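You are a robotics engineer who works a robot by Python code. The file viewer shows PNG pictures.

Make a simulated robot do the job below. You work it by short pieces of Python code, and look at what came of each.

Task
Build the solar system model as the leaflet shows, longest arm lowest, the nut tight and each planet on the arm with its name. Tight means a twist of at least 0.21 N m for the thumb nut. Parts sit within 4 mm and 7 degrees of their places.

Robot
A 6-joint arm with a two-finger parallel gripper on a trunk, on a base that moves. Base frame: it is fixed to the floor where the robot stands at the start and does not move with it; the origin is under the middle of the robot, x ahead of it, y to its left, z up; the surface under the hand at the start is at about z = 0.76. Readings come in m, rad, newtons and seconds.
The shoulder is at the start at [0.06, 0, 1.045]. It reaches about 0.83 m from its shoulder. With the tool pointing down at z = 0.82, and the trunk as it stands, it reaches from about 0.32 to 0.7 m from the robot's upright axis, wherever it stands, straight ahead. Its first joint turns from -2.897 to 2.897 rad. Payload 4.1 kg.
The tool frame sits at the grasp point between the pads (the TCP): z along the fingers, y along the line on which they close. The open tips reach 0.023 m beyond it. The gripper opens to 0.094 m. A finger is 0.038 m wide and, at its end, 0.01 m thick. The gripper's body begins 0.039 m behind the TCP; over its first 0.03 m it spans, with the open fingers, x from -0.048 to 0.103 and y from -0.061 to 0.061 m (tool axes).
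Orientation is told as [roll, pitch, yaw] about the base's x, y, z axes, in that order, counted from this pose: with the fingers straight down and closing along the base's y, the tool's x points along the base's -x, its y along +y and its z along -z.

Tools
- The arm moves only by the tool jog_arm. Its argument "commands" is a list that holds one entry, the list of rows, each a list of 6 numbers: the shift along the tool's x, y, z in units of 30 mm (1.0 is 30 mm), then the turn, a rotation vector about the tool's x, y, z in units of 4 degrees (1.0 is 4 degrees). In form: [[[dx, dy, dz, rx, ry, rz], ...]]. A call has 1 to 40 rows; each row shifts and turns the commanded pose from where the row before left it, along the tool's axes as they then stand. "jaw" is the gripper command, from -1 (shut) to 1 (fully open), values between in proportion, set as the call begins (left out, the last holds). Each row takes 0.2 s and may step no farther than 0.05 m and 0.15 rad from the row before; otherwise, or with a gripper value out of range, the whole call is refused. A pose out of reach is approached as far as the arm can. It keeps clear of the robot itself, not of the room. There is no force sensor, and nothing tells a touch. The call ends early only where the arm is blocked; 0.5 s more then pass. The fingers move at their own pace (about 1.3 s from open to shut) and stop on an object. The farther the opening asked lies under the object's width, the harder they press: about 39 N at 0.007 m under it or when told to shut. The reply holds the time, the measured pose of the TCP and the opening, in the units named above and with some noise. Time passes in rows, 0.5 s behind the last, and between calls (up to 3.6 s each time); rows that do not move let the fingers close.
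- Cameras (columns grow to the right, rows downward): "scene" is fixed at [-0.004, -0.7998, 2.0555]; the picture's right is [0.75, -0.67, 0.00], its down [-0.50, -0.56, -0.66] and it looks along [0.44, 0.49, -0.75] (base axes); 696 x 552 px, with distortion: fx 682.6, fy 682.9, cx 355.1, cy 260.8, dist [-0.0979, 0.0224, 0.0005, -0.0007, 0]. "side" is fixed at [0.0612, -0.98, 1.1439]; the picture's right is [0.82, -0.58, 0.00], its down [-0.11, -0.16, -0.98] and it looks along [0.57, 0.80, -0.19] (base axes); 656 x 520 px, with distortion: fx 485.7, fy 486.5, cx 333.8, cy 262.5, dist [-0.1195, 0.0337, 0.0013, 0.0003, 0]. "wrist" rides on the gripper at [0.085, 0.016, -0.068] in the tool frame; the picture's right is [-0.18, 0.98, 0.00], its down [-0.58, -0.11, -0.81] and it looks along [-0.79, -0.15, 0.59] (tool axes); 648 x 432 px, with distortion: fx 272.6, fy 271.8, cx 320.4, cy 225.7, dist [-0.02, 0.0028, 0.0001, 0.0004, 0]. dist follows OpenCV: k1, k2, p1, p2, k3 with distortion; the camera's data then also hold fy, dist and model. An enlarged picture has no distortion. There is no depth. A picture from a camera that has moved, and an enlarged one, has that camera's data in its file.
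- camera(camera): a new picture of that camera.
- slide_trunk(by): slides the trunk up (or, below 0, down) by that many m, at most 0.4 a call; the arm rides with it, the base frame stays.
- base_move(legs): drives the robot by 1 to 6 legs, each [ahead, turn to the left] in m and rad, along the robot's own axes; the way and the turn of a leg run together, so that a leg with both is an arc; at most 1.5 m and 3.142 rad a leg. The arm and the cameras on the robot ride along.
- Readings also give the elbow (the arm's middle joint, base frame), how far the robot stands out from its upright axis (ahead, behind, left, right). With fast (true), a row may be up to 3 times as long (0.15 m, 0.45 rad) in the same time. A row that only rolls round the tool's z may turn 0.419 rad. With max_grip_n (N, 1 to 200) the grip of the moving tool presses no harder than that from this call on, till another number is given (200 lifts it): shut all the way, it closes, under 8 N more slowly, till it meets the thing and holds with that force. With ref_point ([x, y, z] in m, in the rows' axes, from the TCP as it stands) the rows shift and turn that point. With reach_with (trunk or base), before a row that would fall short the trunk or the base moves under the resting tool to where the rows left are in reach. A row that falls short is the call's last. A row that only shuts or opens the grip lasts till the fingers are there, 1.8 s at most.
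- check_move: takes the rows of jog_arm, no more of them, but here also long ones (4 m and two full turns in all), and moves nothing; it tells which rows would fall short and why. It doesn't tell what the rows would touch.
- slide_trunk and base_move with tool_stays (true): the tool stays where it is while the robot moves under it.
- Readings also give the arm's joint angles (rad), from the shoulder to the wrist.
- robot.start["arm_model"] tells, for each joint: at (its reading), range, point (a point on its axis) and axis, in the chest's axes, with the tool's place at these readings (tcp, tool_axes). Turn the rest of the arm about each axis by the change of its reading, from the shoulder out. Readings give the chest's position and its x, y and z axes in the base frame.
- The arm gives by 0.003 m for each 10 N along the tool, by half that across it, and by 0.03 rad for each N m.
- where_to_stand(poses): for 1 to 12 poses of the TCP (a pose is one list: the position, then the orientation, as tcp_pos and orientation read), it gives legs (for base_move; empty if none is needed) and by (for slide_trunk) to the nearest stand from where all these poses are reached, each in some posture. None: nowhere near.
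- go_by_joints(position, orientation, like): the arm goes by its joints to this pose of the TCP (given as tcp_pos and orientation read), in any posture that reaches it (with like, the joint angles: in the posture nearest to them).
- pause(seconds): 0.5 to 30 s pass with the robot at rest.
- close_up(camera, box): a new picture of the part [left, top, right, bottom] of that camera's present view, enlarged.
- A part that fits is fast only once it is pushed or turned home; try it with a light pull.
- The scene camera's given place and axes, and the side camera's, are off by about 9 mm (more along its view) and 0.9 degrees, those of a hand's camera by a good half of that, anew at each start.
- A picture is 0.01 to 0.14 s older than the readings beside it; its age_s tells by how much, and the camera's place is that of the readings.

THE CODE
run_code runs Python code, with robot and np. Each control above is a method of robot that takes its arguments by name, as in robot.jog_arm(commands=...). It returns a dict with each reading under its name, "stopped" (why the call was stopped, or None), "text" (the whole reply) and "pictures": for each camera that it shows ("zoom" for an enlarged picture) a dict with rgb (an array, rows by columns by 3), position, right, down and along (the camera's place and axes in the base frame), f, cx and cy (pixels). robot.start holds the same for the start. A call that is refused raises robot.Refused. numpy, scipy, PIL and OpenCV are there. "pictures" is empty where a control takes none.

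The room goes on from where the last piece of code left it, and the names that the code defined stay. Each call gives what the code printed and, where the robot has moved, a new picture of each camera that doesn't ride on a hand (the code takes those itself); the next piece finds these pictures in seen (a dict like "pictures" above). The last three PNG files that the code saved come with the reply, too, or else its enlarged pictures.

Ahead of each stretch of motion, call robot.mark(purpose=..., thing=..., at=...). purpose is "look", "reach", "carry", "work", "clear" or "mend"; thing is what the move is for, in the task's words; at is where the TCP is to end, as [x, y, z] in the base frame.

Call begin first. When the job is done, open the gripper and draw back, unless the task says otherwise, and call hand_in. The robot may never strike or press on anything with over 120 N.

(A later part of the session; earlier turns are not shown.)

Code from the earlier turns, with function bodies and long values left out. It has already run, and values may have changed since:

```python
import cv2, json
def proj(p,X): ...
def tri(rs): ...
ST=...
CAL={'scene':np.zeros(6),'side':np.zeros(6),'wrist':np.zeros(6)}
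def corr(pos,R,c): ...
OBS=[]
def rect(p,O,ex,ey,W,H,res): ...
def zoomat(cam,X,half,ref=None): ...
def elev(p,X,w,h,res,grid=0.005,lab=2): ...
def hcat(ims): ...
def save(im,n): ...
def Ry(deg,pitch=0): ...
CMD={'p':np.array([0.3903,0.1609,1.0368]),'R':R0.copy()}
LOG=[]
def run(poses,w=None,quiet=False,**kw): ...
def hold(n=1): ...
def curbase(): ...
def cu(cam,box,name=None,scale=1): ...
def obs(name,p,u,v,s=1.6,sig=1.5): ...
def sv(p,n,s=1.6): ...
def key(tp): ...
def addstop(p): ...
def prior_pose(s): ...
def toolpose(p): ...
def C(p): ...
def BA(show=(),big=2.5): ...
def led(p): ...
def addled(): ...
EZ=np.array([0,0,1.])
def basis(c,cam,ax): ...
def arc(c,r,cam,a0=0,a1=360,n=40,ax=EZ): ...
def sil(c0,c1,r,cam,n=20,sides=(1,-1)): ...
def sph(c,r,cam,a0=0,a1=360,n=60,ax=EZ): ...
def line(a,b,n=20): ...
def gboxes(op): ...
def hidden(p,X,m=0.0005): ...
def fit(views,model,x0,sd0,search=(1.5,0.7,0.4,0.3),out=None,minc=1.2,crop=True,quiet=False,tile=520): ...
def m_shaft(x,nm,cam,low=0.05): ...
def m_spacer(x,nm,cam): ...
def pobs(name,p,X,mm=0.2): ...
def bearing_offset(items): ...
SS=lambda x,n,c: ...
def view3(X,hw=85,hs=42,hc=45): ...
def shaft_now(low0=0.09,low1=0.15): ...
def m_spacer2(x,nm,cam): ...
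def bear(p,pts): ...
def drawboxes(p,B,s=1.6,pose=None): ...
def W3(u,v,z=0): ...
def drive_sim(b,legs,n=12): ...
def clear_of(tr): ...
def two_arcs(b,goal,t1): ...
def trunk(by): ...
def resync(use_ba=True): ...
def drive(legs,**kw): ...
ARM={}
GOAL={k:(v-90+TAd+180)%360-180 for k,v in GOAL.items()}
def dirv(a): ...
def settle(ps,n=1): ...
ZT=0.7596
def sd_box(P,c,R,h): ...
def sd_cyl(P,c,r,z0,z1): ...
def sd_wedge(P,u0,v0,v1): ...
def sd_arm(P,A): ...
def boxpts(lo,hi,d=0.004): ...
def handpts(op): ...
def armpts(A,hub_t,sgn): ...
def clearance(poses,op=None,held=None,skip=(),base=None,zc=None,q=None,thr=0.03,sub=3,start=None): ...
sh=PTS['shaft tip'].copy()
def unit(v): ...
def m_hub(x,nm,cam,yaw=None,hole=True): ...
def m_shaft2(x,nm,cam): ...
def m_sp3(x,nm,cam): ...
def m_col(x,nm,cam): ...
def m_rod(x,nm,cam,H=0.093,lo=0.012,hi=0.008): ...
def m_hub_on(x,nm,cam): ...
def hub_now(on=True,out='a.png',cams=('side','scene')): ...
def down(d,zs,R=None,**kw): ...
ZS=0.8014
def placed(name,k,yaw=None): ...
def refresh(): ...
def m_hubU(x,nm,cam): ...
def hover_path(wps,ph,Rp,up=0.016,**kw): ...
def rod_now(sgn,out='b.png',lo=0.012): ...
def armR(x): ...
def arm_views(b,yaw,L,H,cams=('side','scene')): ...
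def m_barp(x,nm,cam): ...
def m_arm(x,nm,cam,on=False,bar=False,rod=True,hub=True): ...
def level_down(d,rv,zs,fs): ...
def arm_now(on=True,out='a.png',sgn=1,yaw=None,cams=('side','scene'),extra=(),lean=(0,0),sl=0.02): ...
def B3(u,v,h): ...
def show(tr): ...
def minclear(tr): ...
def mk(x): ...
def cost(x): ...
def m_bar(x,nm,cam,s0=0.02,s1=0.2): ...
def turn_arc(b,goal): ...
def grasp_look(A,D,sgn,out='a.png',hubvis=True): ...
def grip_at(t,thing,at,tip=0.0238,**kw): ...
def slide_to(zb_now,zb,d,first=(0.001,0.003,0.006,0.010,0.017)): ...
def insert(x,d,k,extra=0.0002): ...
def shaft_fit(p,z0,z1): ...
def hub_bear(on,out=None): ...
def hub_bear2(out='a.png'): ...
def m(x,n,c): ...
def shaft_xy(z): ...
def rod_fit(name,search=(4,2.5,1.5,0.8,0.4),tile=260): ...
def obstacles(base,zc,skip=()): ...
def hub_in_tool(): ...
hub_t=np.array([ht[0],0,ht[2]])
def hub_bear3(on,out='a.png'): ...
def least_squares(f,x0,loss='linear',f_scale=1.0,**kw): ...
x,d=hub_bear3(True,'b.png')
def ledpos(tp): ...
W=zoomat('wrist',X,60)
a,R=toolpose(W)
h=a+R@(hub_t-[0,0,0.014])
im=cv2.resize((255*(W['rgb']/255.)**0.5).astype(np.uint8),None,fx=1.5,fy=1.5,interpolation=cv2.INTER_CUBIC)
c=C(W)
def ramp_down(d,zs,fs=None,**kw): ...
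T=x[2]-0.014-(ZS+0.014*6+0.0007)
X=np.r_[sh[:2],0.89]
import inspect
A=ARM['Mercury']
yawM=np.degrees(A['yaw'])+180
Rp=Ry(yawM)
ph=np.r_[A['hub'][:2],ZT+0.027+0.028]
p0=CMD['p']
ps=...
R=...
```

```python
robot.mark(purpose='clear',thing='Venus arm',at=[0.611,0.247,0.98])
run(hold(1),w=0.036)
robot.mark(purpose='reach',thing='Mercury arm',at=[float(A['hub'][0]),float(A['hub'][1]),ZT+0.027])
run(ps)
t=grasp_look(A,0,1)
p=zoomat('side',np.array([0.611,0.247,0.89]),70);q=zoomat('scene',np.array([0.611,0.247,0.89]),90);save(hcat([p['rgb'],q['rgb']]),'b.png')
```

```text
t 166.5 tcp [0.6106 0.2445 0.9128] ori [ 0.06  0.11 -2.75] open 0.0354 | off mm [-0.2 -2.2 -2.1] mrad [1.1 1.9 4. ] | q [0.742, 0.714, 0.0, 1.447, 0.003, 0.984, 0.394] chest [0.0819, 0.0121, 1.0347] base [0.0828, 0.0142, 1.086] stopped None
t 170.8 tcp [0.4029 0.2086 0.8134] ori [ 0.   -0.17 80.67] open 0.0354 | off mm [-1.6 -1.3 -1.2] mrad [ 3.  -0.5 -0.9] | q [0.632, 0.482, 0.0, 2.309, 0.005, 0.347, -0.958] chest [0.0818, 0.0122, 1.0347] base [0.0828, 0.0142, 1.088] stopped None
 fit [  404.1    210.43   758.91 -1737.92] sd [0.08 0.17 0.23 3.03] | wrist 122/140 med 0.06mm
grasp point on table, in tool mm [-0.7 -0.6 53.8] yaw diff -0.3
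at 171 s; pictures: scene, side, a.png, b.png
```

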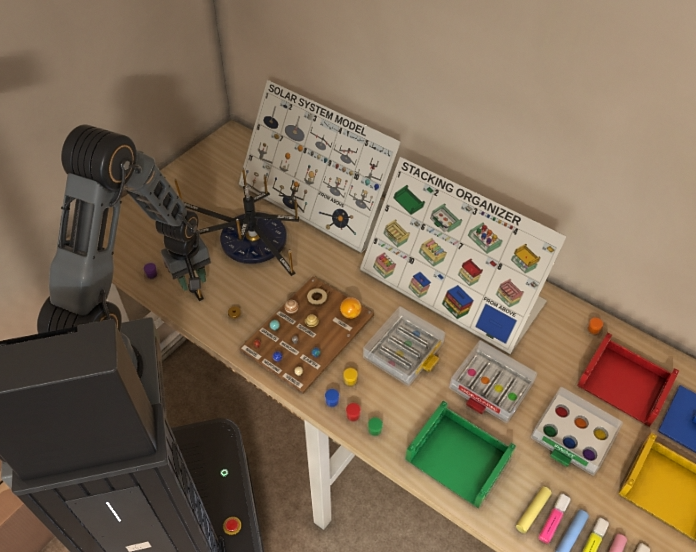

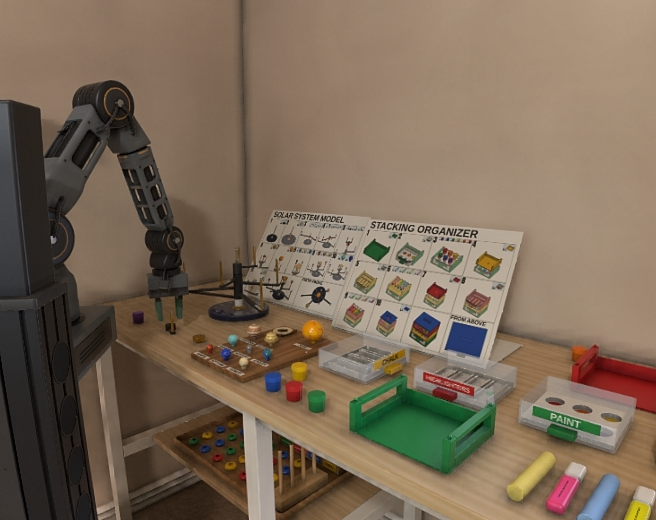

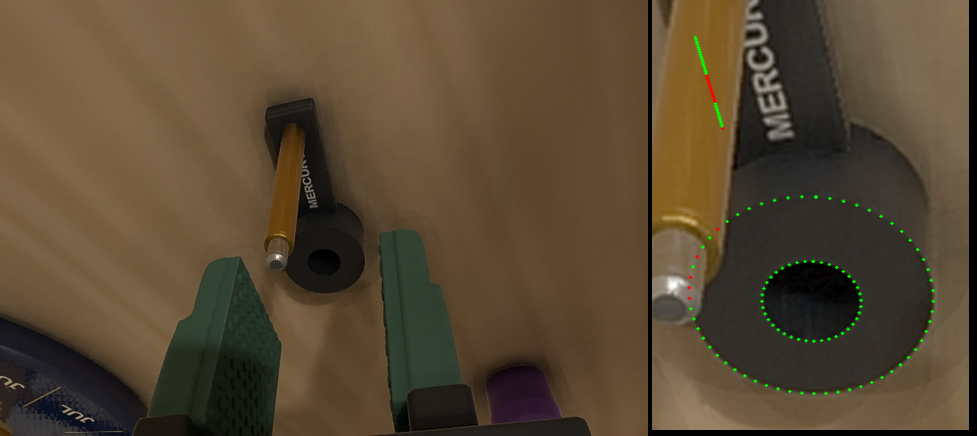

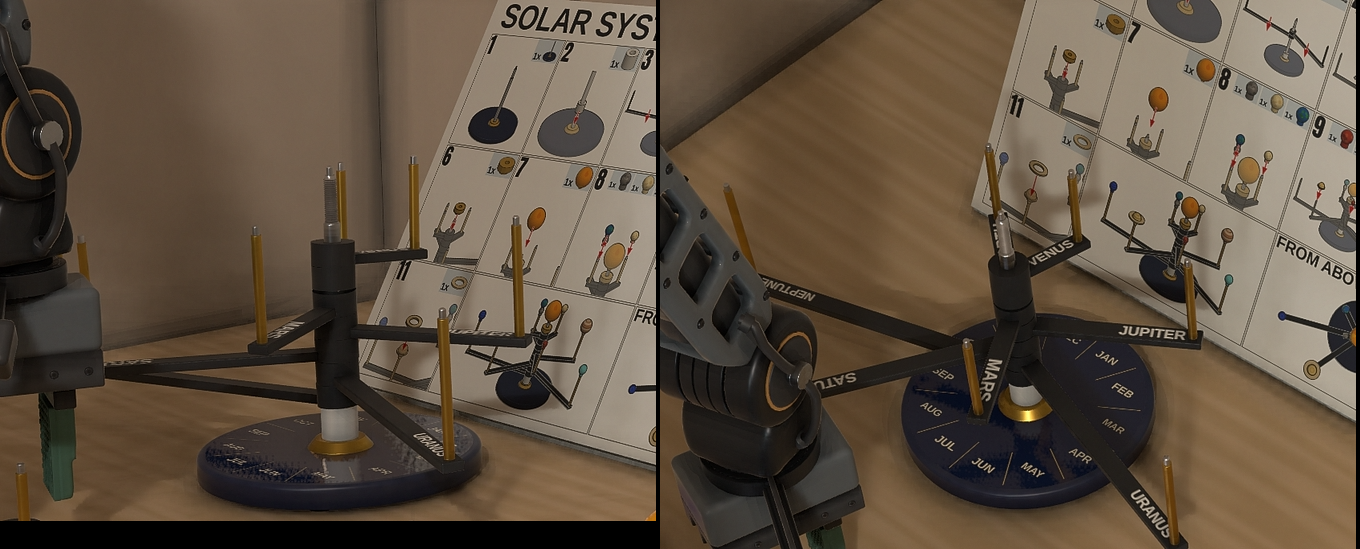

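```python
t2=t.copy();t2[:2]*=0.6
grip_at(t2,'Mercury arm',[0.6108,0.2468,0.927],tip=0.027)
HELD=ARM.pop('Mercury')
W=cu('wrist',[140,60,480,320]);a,R=toolpose(W)
x=fit([W],lambda x,n,c:arc(np.array(x[:3]),0.0129,c,n=60)+arc(np.array(x[:3]),0.00525,c,n=40),[*(a+R@[0,0,0.013])],[.002,.002,.001],search=(2,1.5,1,0.6,0.3),minc=0.8,tile=430)
print('hub top in tool',np.round(R.T@(x-a)*1000,2));save(hcat([W['rgb'],fit.img]),'a.png')
hub_t=R.T@(x-a)+[0,0,0.014]
```

```text
t 172.8 tcp [0.4046 0.2079 0.7871] ori [ 0.   -0.17 80.67] open 0.0246 | off mm [-0.3 -2.4 -0.7] mrad [ 3.  -0.5 -0.9] | q [0.632, 0.571, 0.0, 2.293, 0.007, 0.278, -0.96] chest [0.0819, 0.0121, 1.0347] base [0.0828, 0.0142, 1.088] stopped None
 fit [404.74 209.65 773.45] sd [0.12 0.26 0.27] | wrist 71/76 med 0.04mm
hub top in tool [-0.84 -0.11 13.52]
at 173 s; pictures: scene, side, a.png
```

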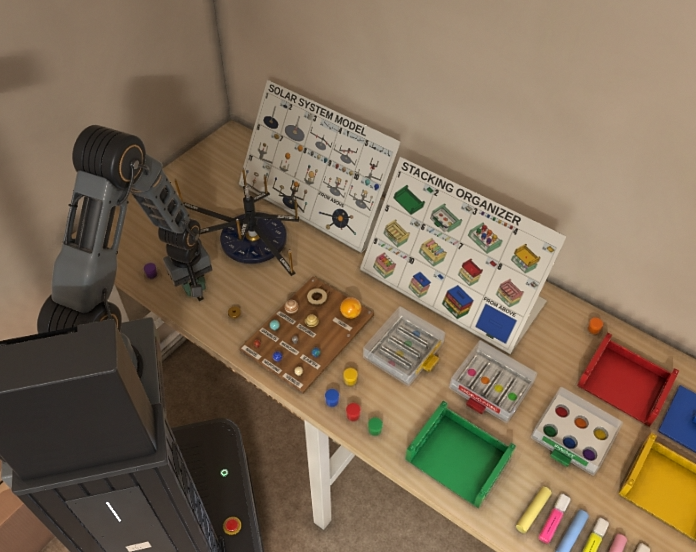

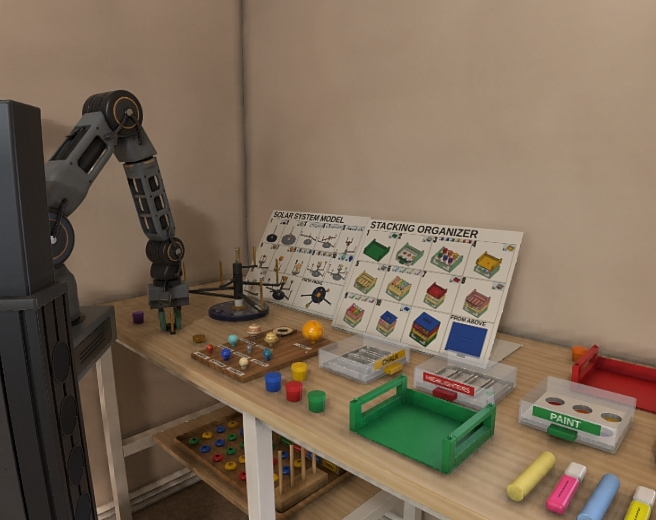

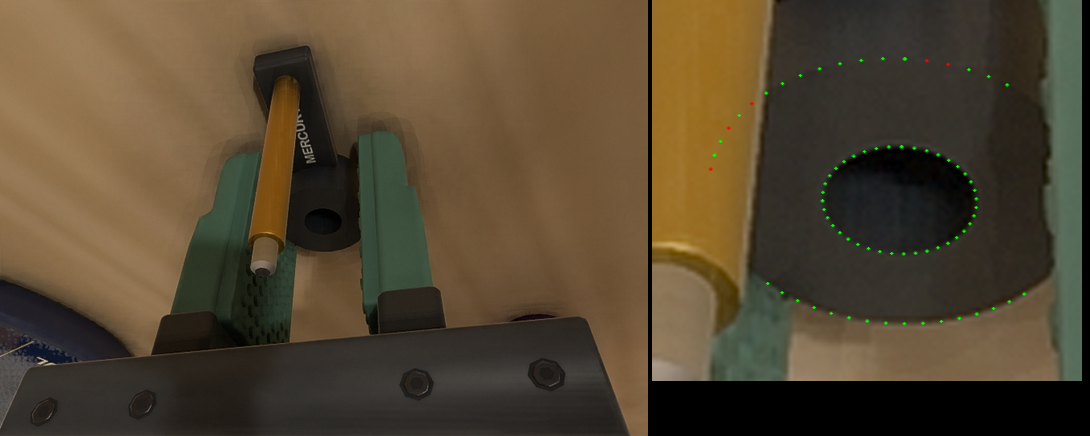

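```python
Rp=Ry(GOAL['Mercury']-180)
ph=np.r_[shaft_xy(0.94),0.9535]-Rp@hub_t
p0=CMD['p']
ps=hover_path([(np.r_[p0[:2],0.85],CMD['R']),(np.r_[p0[:2]+0.1*(ph-p0)[:2],0.94],Ry(50)),(np.r_[p0[:2]+0.6*(ph-p0)[:2],1.005],Ry(-20)),(np.r_[ph[:2],1.008],Rp)],ph,Rp,up=0.014)
print(len(ps),ph);clearance(ps,held=armpts(HELD,hub_t,1))
for p,R in ps: print(p.round(3),end='')
```

```text
26 [0.6105 0.2476 0.981 ]
IK err 0.0000 qmin [ 0.63  0.18  0.    1.35 -0.    0.32 -0.95] qmax [0.74 0.62 0.   2.31 0.   1.19 1.35]
  near: held-table 4.6@0, fingers-table 9.1@0, held-shaft 12.9@25, fingers-shaft 15.2@25, fingers-Venus arm 23.0@25
[0.405 0.21  0.799][0.405 0.21  0.823][0.406 0.21  0.853][0.411 0.211 0.876][0.416 0.212 0.898][0.421 0.213 0.92 ][0.427 0.214 0.939][0.438 0.216 0.948][0.449 0.218 0.955][0.46  0.22  0.962][0.471 0.222 0.969][0.482 0.224 0.976][0.493 0.226 0.983][0.504 0.228 0.99 ][0.515 0.23  0.997][0.526 0.232 1.003][0.541 0.235 1.005][0.558 0.238 1.006][0.575 0.241 1.007][0.591 0.244 1.007][0.604 0.246 1.008][0.61  0.247 1.004][0.61  0.248 0.995][0.61  0.248 0.988][0.61  0.248 0.983][0.61  0.248 0.981]
at 173 s; pictures: none, as the robot has not moved
```

```python
run(ps)
x,d=hub_bear3(False)
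```

```text
t 178.4 tcp [0.6106 0.2469 0.9788] ori [  0.06   0.23 -57.7 ] open 0.0246 | off mm [ 0.1 -0.7 -2.2] mrad [ 3.9  1.3 -5.5] | q [0.742, 0.623, 0.0, 1.388, 0.005, 1.131, 1.351] chest [0.0819, 0.0122, 1.0347] base [0.0828, 0.0142, 1.088] stopped None
 fit [610.8  246.88 965.08] sd [0.05 0.13 0.15] | wrist 85/95 med 0.02mm
 fit [610.91 246.87] sd [0.16 0.43] | wrist 53/88 med 0.05mm
 fit [610.63 246.64 964.99  12.83   5.2    3.04   0.21] sd [0.61 1.34 0.22 0.02 0.03 2.67 2.87] | side 44/44 med 0.06mm
 fit [610.98 246.85   4.95] sd [0.4  0.91 0.03] | side 120/120 med 0.07mm
   wrist across [0.95 0.31] 0.1 mm; own fit [  0.11  -0.01 -45.08]
   side across [-0.91  0.4 ] -0.23 mm; own fit [  0.35   0.21 -64.99]
to axis mm [ 0.17 -0.19] hub bottom z 951.0
at 178 s; pictures: scene, side, a.png
```

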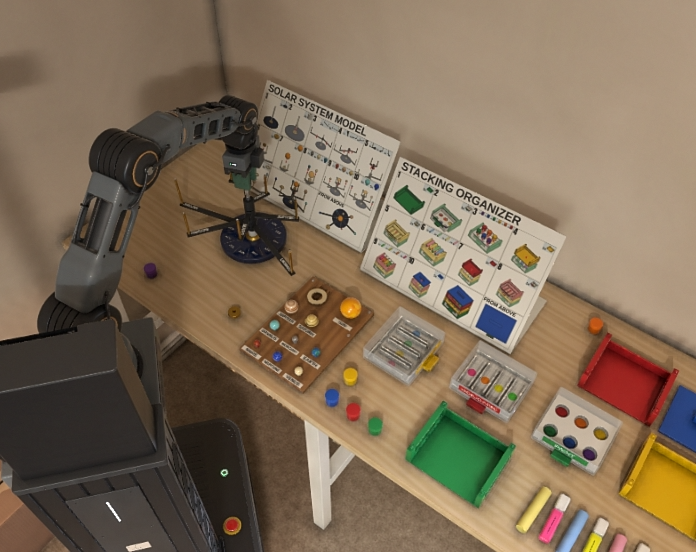

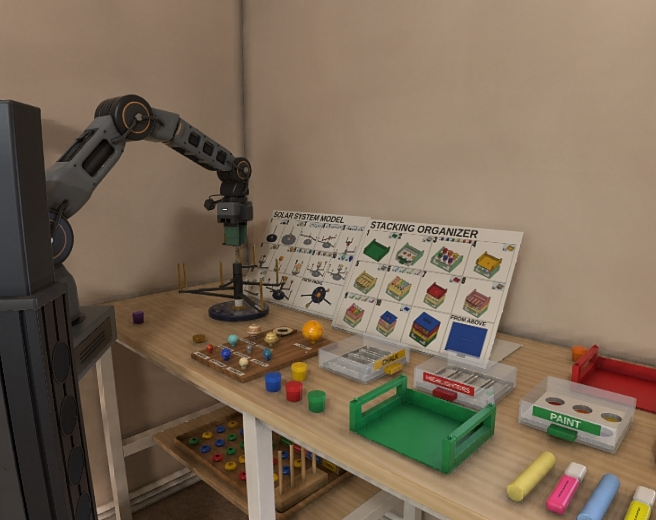

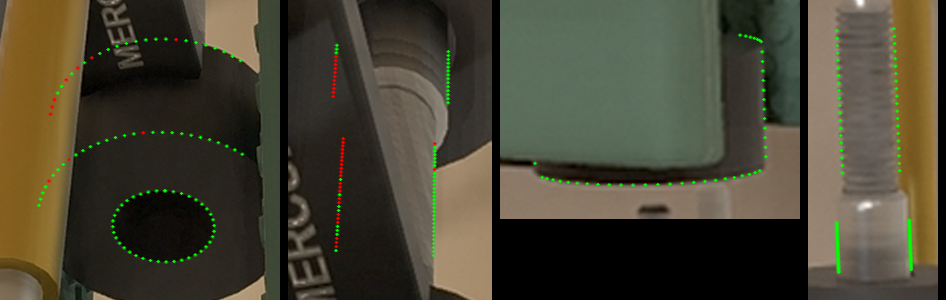

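```python
slide_to(0.951,0.917,np.array([0.0001,-0.0001]))
x,d=hub_bear3(True)
```

```text
t 180.3 tcp [0.6105 0.2468 0.9454] ori [  0.06   0.29 -57.7 ] open 0.0246 | off mm [-0.1 -0.7 -1.6] mrad [ 4.8  1.8 -5.5] | q [0.742, 0.667, 0.0, 1.422, 0.005, 1.054, 1.349] chest [0.082, 0.0122, 1.0347] base [0.0828, 0.0142, 1.088] stopped None
 fit [611.4  246.32 931.46] sd [0.07 0.25 0.31] | wrist 46/55 med 0.07mm
 fit [610.58 247.53 948.63] sd [0.12 0.38 0.31] | wrist 64/64 med 0.04mm
 fit [610.7  246.29 931.23  12.83   5.2    1.25  -0.53] sd [0.61 1.35 0.26 0.02 0.03 2.78 2.92] | side 38/44 med 0.04mm
 fit [610.75 246.78   4.96] sd [0.4  0.91 0.02] | side 80/80 med 0.02mm
   wrist across [0.95 0.31] -0.41 mm; own fit [-0.82  1.2  17.17]
   side across [-0.91  0.4 ] 0.15 mm; own fit [  0.05   0.49 -31.23]
to axis mm [-0.32 -0.36] hub bottom z 917.2
at 180 s; pictures: scene, side, a.png
```

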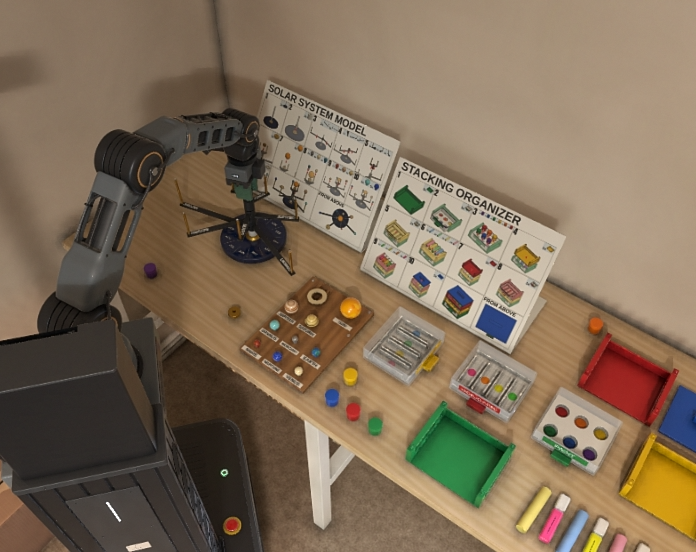

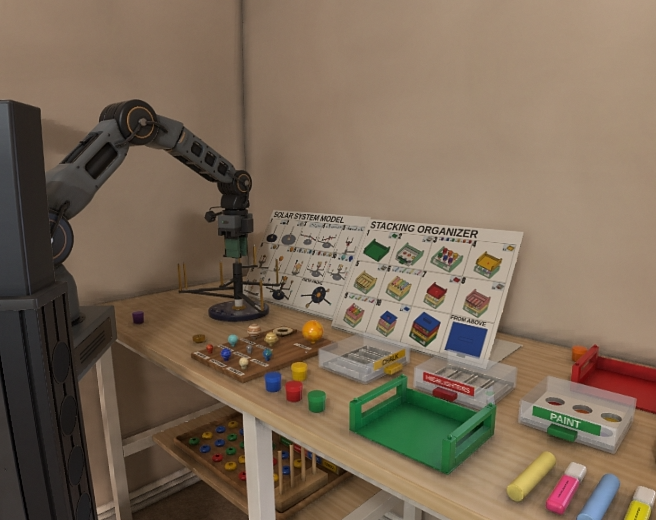

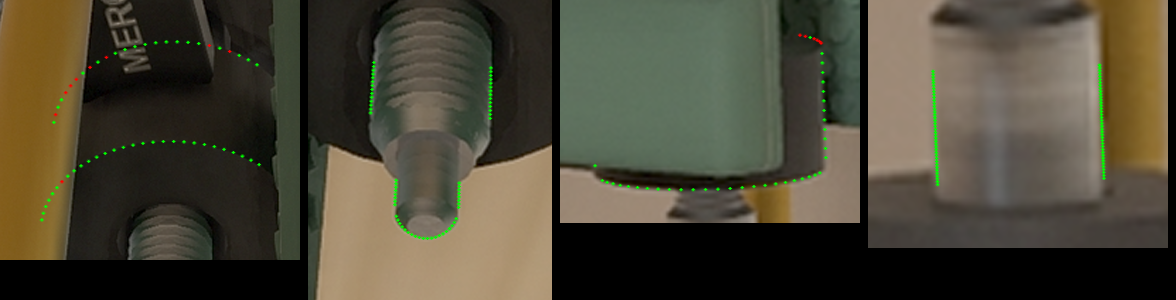

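```python
slide_to(0.9172,0.8996,np.array([0.0,0.0]))
X=np.array([0.6108,0.2468,0.915])
p=zoomat('side',X,42);W=zoomat('wrist',X+[0,0,0.01],120)
save(hcat([elev(p,X,0.09,0.09,0.00015),W['rgb']]),'a.png')
```

```text
t 181.8 tcp [0.6098 0.2455 0.9275] ori [  0.     0.23 -57.7 ] open 0.0246 | off mm [-0.8 -2.  -1.9] mrad [ 3.4  2.1 -5.5] | q [0.74, 0.693, 0.0, 1.433, 0.003, 1.019, 1.351] chest [0.0818, 0.012, 1.0348] base [0.0828, 0.0142, 1.086] stopped None
at 182 s; pictures: scene, side, a.png
```

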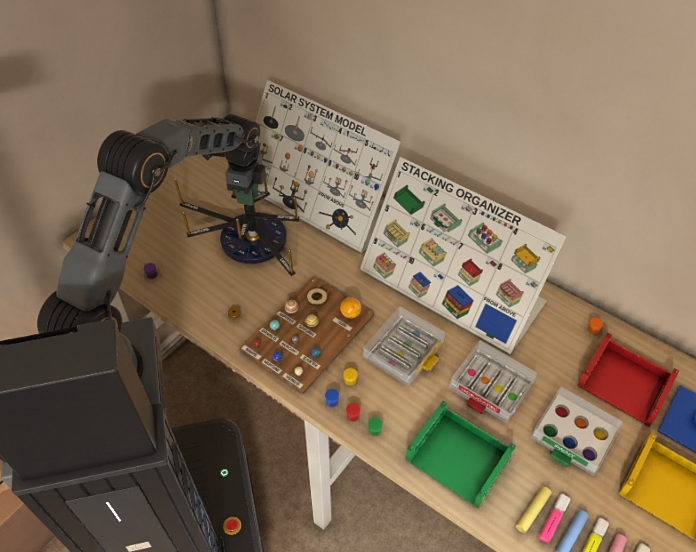

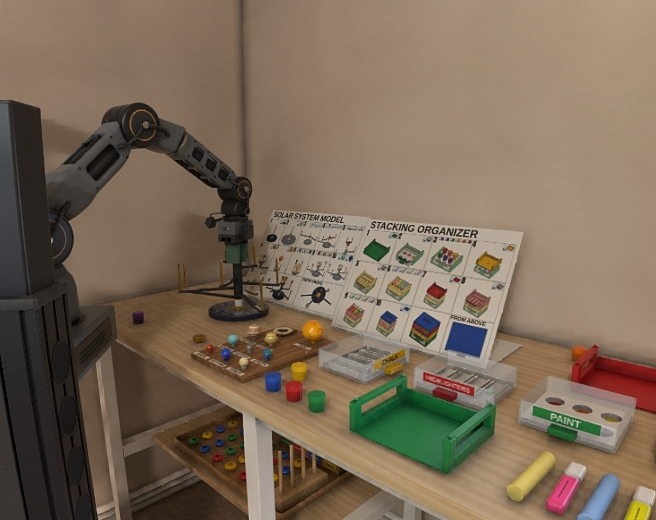

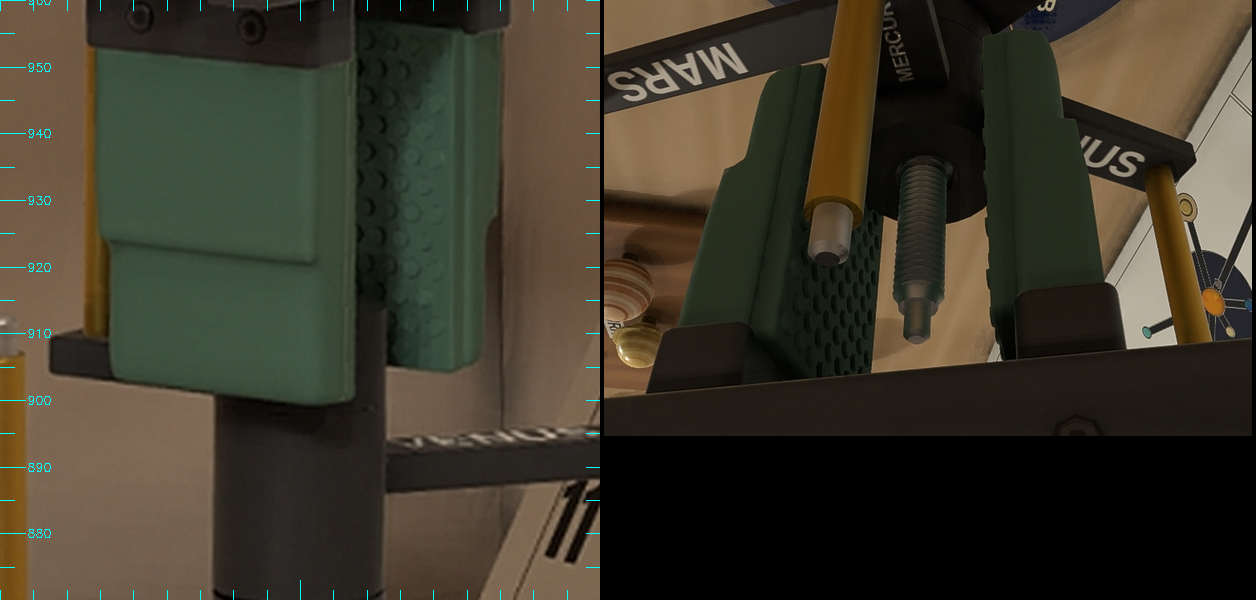

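```python
N0=np.array([0.4328,0.0809,0.7733])
p=zoomat('scene',N0-[0,0,0.005],30);q=zoomat('side',N0-[0,0,0.005],30)
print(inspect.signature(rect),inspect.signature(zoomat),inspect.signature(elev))
save(hcat([p['rgb'],q['rgb']]),'a.png')
print(robot.start['arm_model'])
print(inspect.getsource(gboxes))
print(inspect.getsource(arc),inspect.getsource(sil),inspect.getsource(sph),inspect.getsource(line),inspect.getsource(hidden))
```

```text
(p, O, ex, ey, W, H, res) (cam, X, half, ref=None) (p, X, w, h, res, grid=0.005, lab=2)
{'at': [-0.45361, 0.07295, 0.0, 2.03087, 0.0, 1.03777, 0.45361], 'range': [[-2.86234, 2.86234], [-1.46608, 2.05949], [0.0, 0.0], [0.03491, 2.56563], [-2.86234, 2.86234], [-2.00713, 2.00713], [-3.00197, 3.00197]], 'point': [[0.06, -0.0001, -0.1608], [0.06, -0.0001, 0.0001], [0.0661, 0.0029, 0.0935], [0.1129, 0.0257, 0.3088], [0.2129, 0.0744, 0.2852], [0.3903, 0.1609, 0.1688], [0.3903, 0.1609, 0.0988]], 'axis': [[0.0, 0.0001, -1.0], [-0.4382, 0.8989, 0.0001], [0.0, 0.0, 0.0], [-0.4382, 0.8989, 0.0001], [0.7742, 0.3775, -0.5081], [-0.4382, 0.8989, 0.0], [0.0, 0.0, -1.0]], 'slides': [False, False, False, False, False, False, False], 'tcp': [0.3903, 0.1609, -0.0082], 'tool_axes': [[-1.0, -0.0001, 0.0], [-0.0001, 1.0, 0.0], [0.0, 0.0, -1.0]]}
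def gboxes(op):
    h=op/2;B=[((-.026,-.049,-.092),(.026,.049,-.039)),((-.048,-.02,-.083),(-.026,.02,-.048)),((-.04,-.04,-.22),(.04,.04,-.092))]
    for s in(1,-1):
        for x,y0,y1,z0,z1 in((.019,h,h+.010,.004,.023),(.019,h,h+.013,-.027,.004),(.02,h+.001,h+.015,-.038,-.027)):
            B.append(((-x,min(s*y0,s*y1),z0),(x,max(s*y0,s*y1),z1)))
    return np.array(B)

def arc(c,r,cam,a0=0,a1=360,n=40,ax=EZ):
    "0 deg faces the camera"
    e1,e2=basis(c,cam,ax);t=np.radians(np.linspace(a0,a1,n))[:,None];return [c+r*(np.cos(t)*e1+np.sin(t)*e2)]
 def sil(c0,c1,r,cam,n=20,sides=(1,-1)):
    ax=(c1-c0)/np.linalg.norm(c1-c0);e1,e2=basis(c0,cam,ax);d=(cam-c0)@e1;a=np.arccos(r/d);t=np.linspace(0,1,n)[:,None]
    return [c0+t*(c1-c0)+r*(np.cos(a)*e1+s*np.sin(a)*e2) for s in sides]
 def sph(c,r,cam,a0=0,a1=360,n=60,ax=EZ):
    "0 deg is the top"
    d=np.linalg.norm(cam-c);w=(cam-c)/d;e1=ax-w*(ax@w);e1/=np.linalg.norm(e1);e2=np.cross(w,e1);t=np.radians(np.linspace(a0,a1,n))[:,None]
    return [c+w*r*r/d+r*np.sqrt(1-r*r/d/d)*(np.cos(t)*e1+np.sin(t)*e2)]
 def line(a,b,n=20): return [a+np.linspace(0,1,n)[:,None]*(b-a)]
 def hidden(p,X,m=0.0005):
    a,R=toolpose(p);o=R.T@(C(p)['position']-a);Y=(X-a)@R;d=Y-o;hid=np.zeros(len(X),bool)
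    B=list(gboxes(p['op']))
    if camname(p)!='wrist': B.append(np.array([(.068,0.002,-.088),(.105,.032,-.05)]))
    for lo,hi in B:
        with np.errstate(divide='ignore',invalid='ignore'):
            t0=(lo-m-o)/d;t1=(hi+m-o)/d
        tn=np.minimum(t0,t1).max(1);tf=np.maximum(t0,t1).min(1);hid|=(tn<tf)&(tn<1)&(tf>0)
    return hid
at 182 s; pictures: a.png
```

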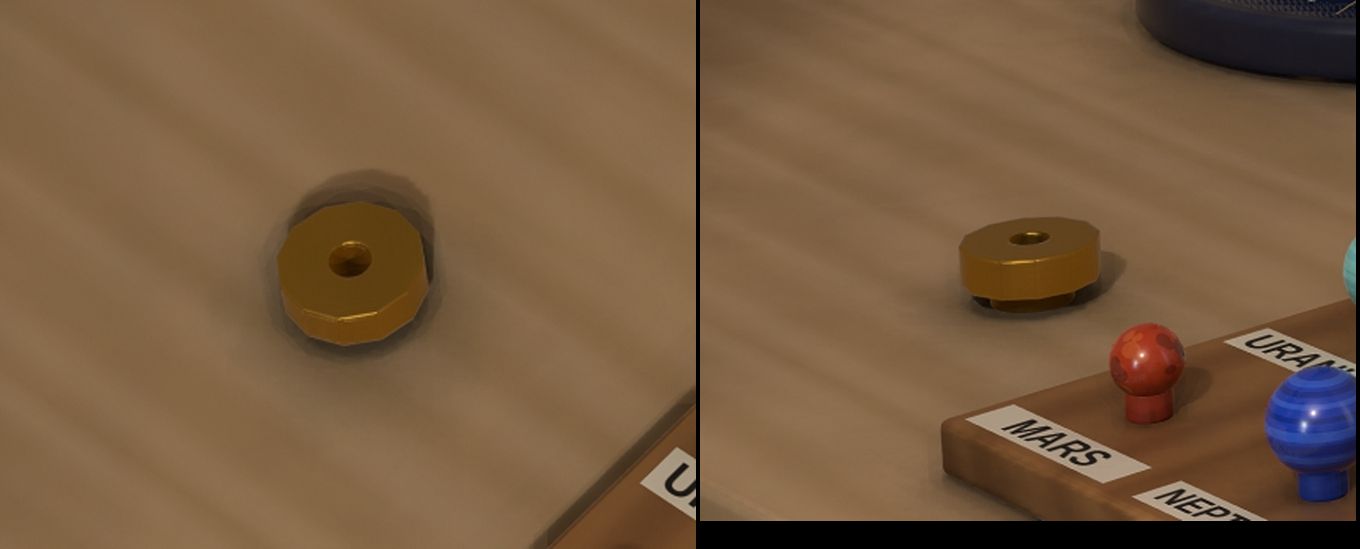

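```python
def poly(c,rf,a,n=12,m=6,sel=None):
    "edges of a regular polygon, flats' normals at a+k*360/n"
    out=[];h=rf*np.tan(np.pi/n)*0.8
    for k in range(n):
        e=dirv(a+2*np.pi*k/n);f=np.cross(EZ,e)
        if sel is None or sel(e): out+=line(c+e*rf-f*h,c+e*rf+f*h,m)
    return out
for a0 in(0,7.5,15,22.5):
    x=fit([p,q],lambda x,n,c:poly(np.array(x[:3]),x[3],x[4])+arc(np.array(x[:3]),x[5],c,n=24),[*N0,0.0145,np.radians(a0),0.004],[.001,.001,.001,.001,0.3,.001],search=(1,0.7,0.4,0.3),minc=0.7);print(np.degrees(x[4])%30)
save(fit.img,'a.png');NUT=x
```

```text
fit [432.76  81.09 772.92  14.24  15.68   4.26] sd [0.03 0.04 0.03 0.02 9.33 0.03] | scene 88/96 med 0.08mm; side 88/96 med 0.08mm
0.8984477010350929
 fit [432.76  81.09 772.92  14.25  14.86   4.27] sd [0.03 0.04 0.03 0.02 9.31 0.03] | scene 87/96 med 0.07mm; side 88/96 med 0.08mm
0.8515696885215933
 fit [432.66  80.8  773.02  14.35 282.64   4.24] sd [ 0.03  0.04  0.03  0.02 11.83  0.03] | scene 84/96 med 0.09mm; side 88/96 med 0.10mm
16.19434614624453
 fit [432.77  81.04 772.93  14.28 512.34   4.25] sd [ 0.03  0.04  0.03  0.02 10.08  0.03] | scene 86/96 med 0.08mm; side 88/96 med 0.08mm
29.354729305290736
at 182 s; pictures: a.png
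```

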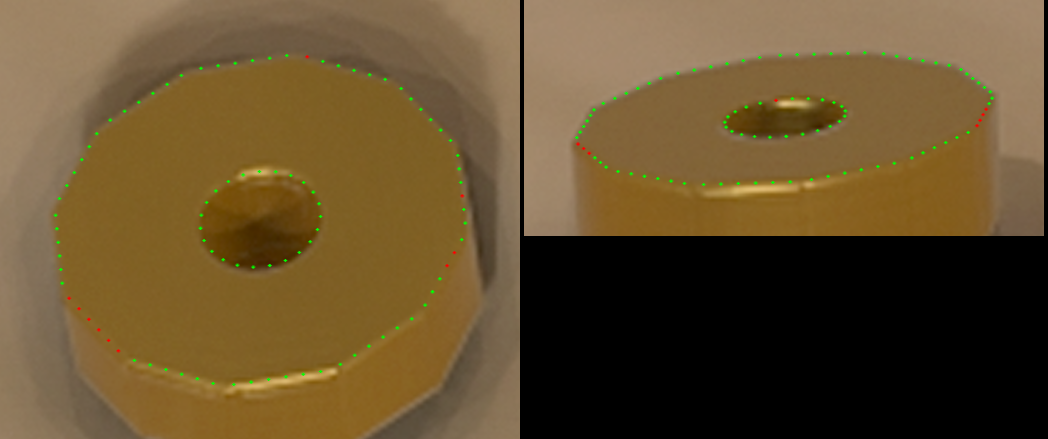

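```python
placed('Mercury',7)
Rp=Ry(60.5);ph=np.r_[NUT[:2],0.7660+0.023+0.026]
p0=CMD['p']
ps=hover_path([(np.r_[p0[:2],0.995],CMD['R']),(np.r_[p0[:2]+0.25*(ph-p0)[:2],1.005],Ry(-35)),(np.r_[p0[:2]+0.9*(ph-p0)[:2],0.91],Ry(50)),(np.r_[ph[:2],0.87],Rp)],ph,Rp)
print(len(ps));clearance(ps,op=0.040)
for p_,R in ps: print(p_.round(3),end='')
```

```text
24
IK err 0.0000 qmin [ 0.74  0.23  0.    1.38  0.    0.35 -1.01] qmax [1.04 0.68 0.   2.33 0.   1.16 1.35]
  near: fingers-Mercury arm 6.8@0, fingers-Mars arm 10.3@10, fingers-Venus arm 12.7@0, fingers-shaft 14.8@0, body-Mercury arm 15.8@0, body-Venus arm 24.0@0, body-shaft 25.6@0, fingers-Earth arm 25.8@0
[0.611 0.247 0.941][0.611 0.247 0.964][0.608 0.245 0.992][0.594 0.232 0.999][0.579 0.218 1.002][0.565 0.205 1.003][0.555 0.195 0.996][0.544 0.186 0.987][0.534 0.176 0.979][0.524 0.166 0.97 ][0.514 0.157 0.962][0.503 0.147 0.954][0.493 0.138 0.945][0.483 0.128 0.937][0.473 0.119 0.928][0.463 0.109 0.92 ][0.452 0.099 0.911][0.44  0.088 0.886][0.433 0.082 0.861][0.433 0.081 0.841][0.433 0.081 0.831][0.433 0.081 0.823][0.433 0.081 0.817][0.433 0.081 0.815]
at 182 s; pictures: none, as the robot has not moved
```

```python
ps=hover_path([(np.r_[p0[:2],0.995],CMD['R']),(np.r_[p0[:2]+0.45*(ph-p0)[:2],0.998],Ry(-10)),(np.r_[p0[:2]+0.92*(ph-p0)[:2],0.91],Ry(52)),(np.r_[ph[:2],0.87],Rp)],ph,Rp)
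print(len(ps));clearance(ps,op=0.040)
robot.mark(purpose='clear',thing='Mercury arm',at=[0.611,0.247,0.995])
run(hold(1),w=0.040)
robot.mark(purpose='reach',thing='thumb nut',at=[float(NUT[0]),float(NUT[1]),0.789])
run(ps)
W=zoomat('wrist',NUT[:3],45);a,R=toolpose(W)
x=fit([W],lambda x,n,c:poly(np.array(x[:3]),x[3],x[4])+arc(np.array(x[:3]),x[5],c,n=24),[*NUT[:3],0.01425,np.radians(0.5),0.00425],[.002,.002,.001,.0001,0.1,.0002],search=(2,1,0.7,0.4,0.3),minc=0.7)
t=R.T@(x[:3]-a);print(t*1000,np.degrees(x[4]));save(hcat([W['rgb'],fit.img]),'a.png')
p=zoomat('side',np.array([0.611,0.247,0.91]),50);q=zoomat('scene',np.array([0.611,0.247,0.91]),60);save(hcat([p['rgb'],q['rgb']]),'b.png')
```

```text
24
IK err 0.0000 qmin [ 0.74  0.22  0.    1.38  0.    0.35 -1.01] qmax [1.04 0.68 0.   2.33 0.   1.16 1.35]
  near: fingers-Mercury arm 6.8@0, fingers-Venus arm 12.7@0, fingers-shaft 14.8@0, body-Mercury arm 15.8@0, body-Venus arm 24.0@0, fingers-Mars arm 25.0@11, body-shaft 25.6@0, fingers-Earth arm 25.8@0
t 182.7 tcp [0.6097 0.2457 0.9274] ori [  0.     0.23 -57.7 ] open 0.0399 | off mm [-0.9 -1.8 -2. ] mrad [ 3.4  2.1 -5.5] | q [0.74, 0.691, 0.0, 1.433, 0.003, 1.018, 1.351] chest [0.0819, 0.0121, 1.0347] base [0.0828, 0.0142, 1.088] stopped None
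t 187.9 tcp [0.4325 0.0801 0.813 ] ori [-0.06  0.11 60.62] open 0.0399 | off mm [-0.3 -0.9 -2. ] mrad [-2.2  0.1  2.1] | q [1.04, 0.475, 0.0, 2.327, -0.003, 0.339, -1.005] chest [0.0819, 0.0121, 1.0347] base [0.0828, 0.0142, 1.088] stopped None
 fit [432.5   80.36 774.44  14.38  11.52   4.29] sd [0.33 0.35 0.6  0.08 7.39 0.03] | wrist 96/96 med 0.03mm
[ 0.2507  0.0821 38.3638] 0.6602377598892355
at 188 s; pictures: scene, side, a.png, b.png
```

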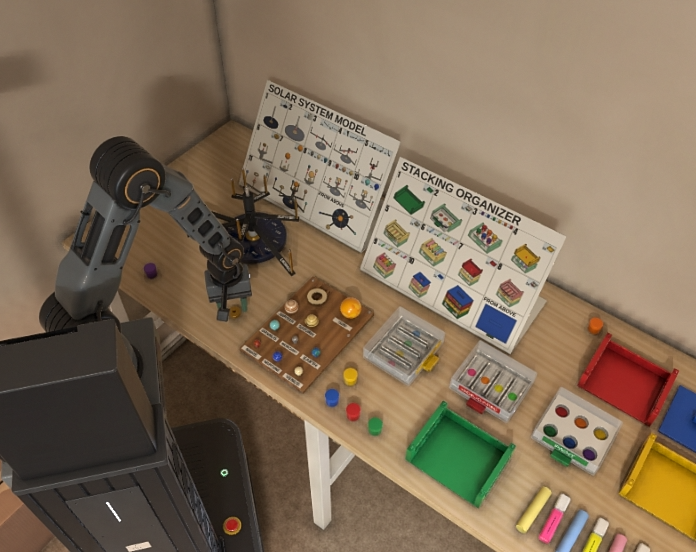

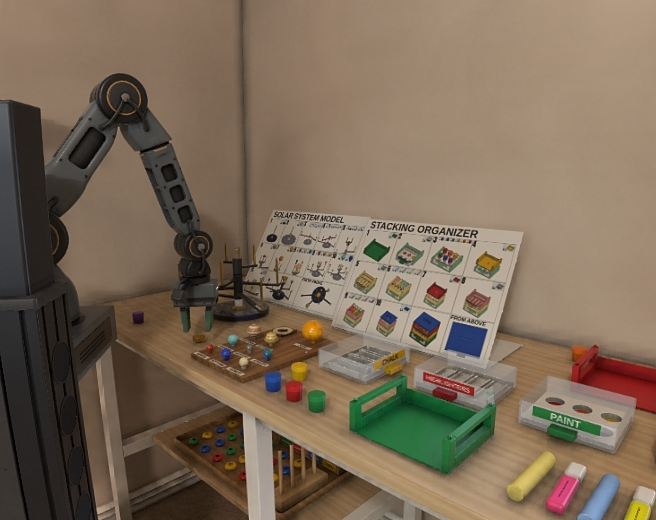

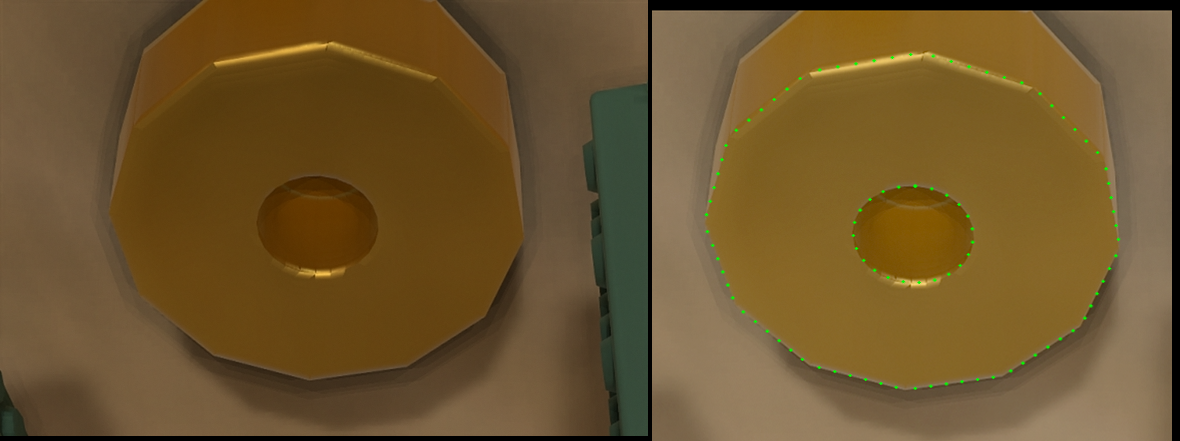

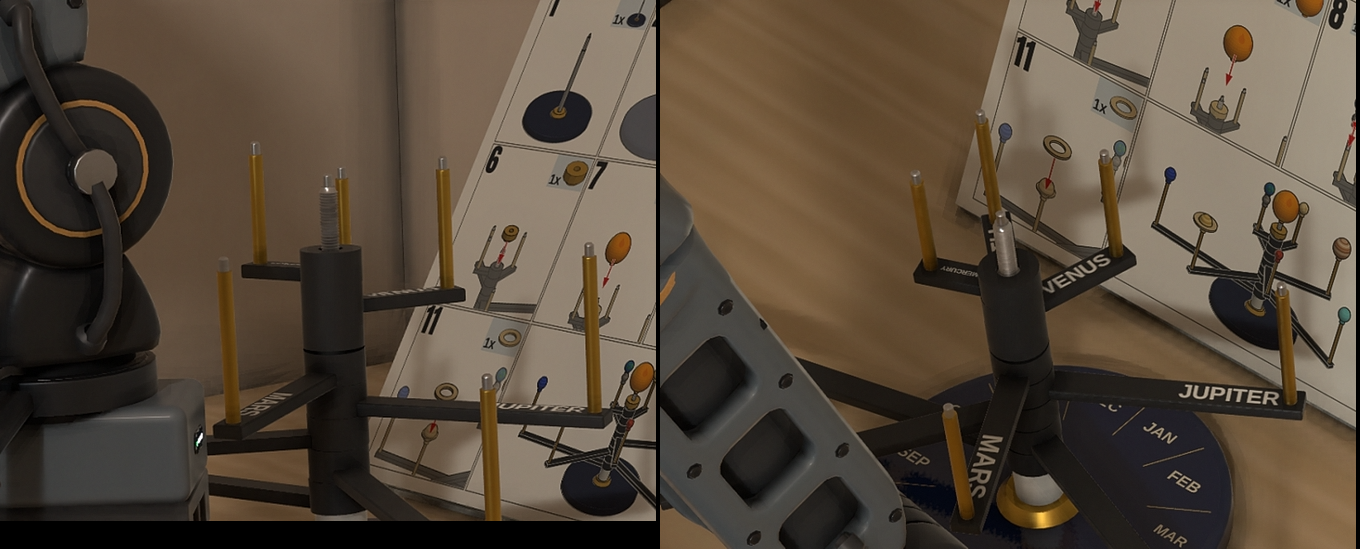

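```python
grip_at(np.array([0,0,0.0395]),'thumb nut',[0.6108,0.2468,0.96],tip=0.016,max_grip_n=16)
W=zoomat('wrist',ST['pos']+ST['R']@[0,0,0.016],50);a,R=toolpose(W)
x=fit([W],lambda x,n,c:poly(np.array(x[:3]),0.0143,x[3])+arc(np.array(x[:3]),0.00427,c,n=24),[*(a+R@[0,0,0.016]),np.radians(0.5)],[.002,.002,.001,0.1],search=(2,1,0.7,0.4,0.3),minc=0.7)
nut_t=R.T@(x[:3]-a);print(nut_t*1000,np.degrees(x[3]))
S=zoomat('side',NUT[:3],40)
save(hcat([W['rgb'],fit.img,S['rgb']]),'a.png')
```

```text
t 190.1 tcp [0.4315 0.0807 0.79  ] ori [-0.06  0.11 60.62] open 0.0282 | off mm [-1.3 -0.3 -1.5] mrad [-2.2  0.1  2.1] | q [1.04, 0.55, 0.0, 2.313, -0.005, 0.276, -1.005] chest [0.0818, 0.0121, 1.0347] base [0.0828, 0.0142, 1.088] stopped None
 fit [430.7   80.04 774.36  -5.26] sd [ 0.1   0.1   0.14 10.49] | wrist 72/73 med 0.02mm
[ 0.8498  0.4121 15.688 ] -0.30142124939733994
at 190 s; pictures: scene, side, a.png
```

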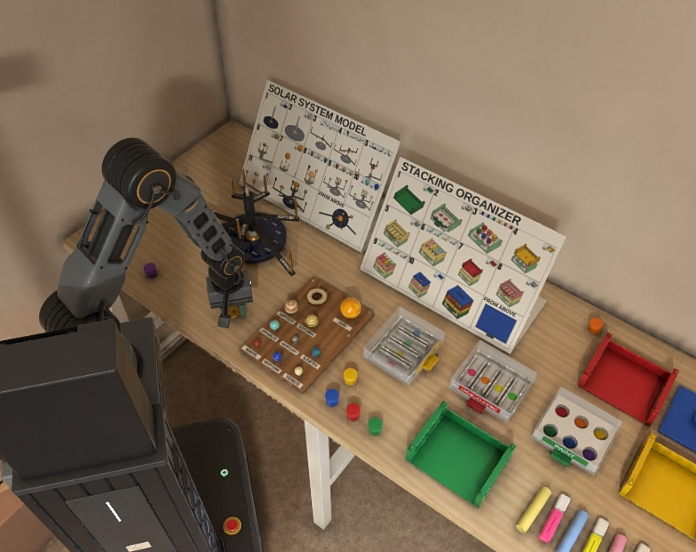

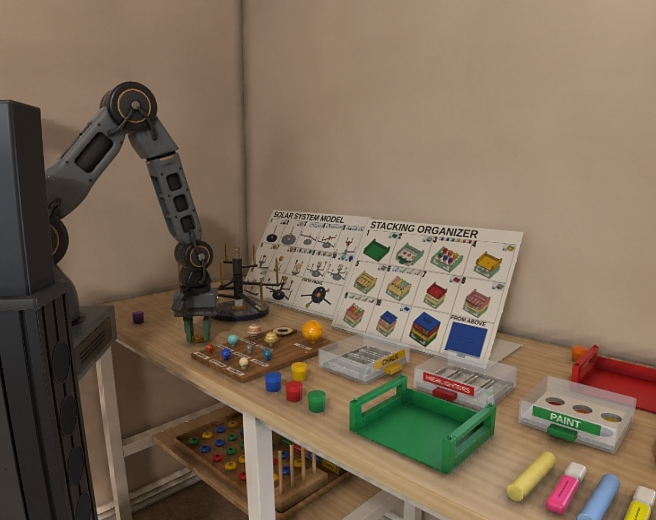

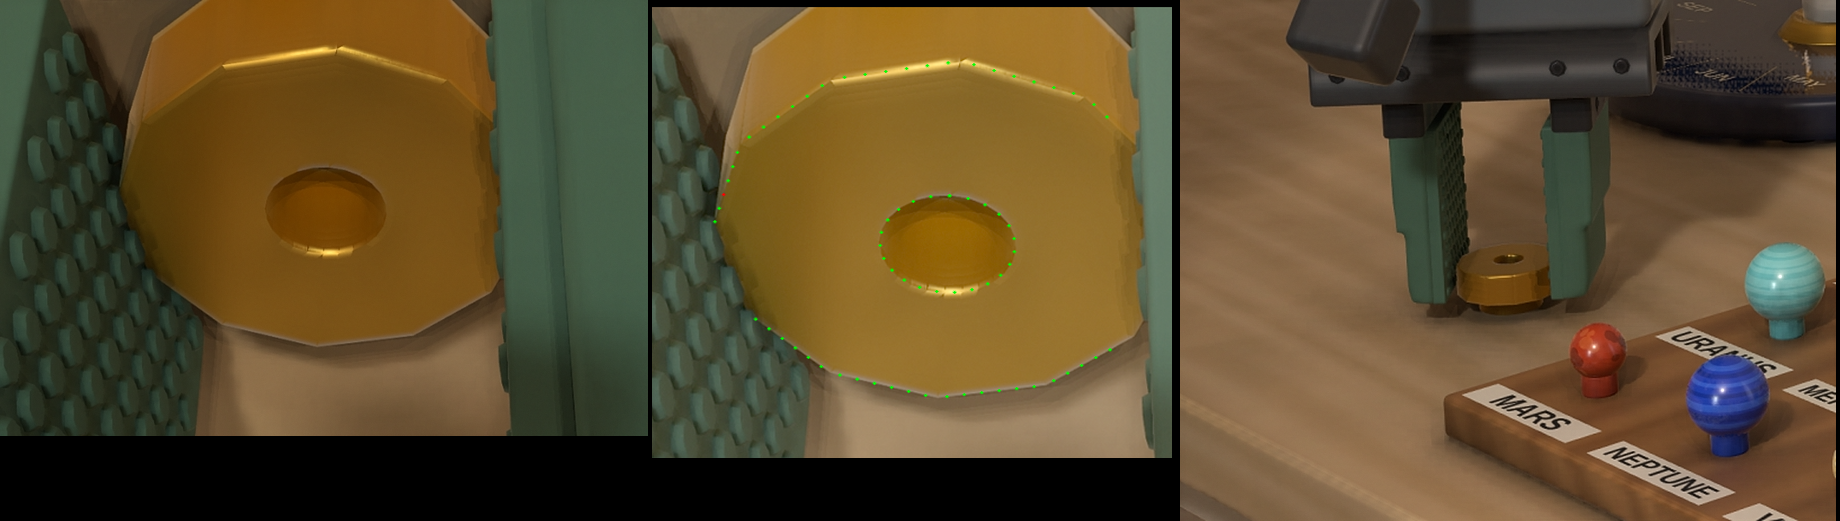

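```python
nut_t=np.array([0.0005,0.0003,0.016])
def nutpts(nt):
    t=np.linspace(0,2*np.pi,36)
    return np.vstack([np.stack([r*np.cos(t),r*np.sin(t),0*t+z],1) for r,z in((.015,0),(.015,.009),(.009,.014))])+nt
Rp=Ry(178)
ph=np.r_[shaft_xy(0.94)+[0.0,0.0007],0.9505+0.014+0.002]-Rp@nut_t
p0=CMD['p']
ps=hover_path([(np.r_[p0[:2],0.85],CMD['R']),(np.r_[p0[:2]+0.12*(ph-p0)[:2],0.95],Ry(90)),(np.r_[p0[:2]+0.55*(ph-p0)[:2],1.008],Ry(140)),(np.r_[ph[:2],1.010],Rp)],ph,Rp,up=0.014)
print(len(ps),ph);clearance(ps,held=nutpts(nut_t))
```

```text
23 [0.6103 0.2478 0.9825]
IK err 0.0000 qmin [ 0.74  0.15  0.    1.35  0.    0.32 -2.76] qmax [ 1.04  0.62  0.    2.33  0.    1.19 -1.01]
  near: fingers-Mercury arm 2.2@22, held-table 5.8@0, held-shaft 8.5@22, fingers-table 12.8@0, fingers-shaft 16.9@22, held-Mercury arm 17.1@22
at 190 s; pictures: none, as the robot has not moved
```

```python
Rp=Ry(158)
ph=np.r_[shaft_xy(0.94)+[0.0,0.0007],0.9505+0.014+0.002]-Rp@nut_t
ps=hover_path([(np.r_[p0[:2],0.85],CMD['R']),(np.r_[p0[:2]+0.12*(ph-p0)[:2],0.95],Ry(85)),(np.r_[p0[:2]+0.55*(ph-p0)[:2],1.008],Ry(125)),(np.r_[ph[:2],1.010],Rp)],ph,Rp,up=0.014)
print(len(ps),ph);clearance(ps,held=nutpts(nut_t))
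run(ps)
X=ST['pos']+ST['R']@nut_t
W=zoomat('wrist',X-EZ*0.02,110);S=zoomat('side',X-EZ*0.02,42);Q=zoomat('scene',X-EZ*0.02,45)
save(hcat([W['rgb'],elev(S,X-EZ*0.02,0.07,0.07,0.00014),Q['rgb']]),'a.png')
```

```text
21 [0.6105 0.248  0.9825]
IK err 0.0000 qmin [ 0.74  0.16  0.    1.35  0.    0.31 -2.41] qmax [ 1.04  0.62  0.    2.32  0.    1.19 -1.01]
  near: held-table 5.7@0, fingers-Mercury arm 6.6@20, held-shaft 8.5@20, fingers-table 12.7@0, fingers-shaft 16.9@20, held-Mercury arm 17.1@20
t 194.8 tcp [0.6094 0.2475 0.9806] ori [ -0.11  -0.11 157.79] open 0.0284 | off mm [-1.1 -0.5 -1.9] mrad [ 2.6  1.1 -3.6] | q [0.738, 0.62, 0.0, 1.389, 0.002, 1.131, -2.405] chest [0.082, 0.0122, 1.0347] base [0.0828, 0.0142, 1.088] stopped None
at 195 s; pictures: scene, side, a.png
```

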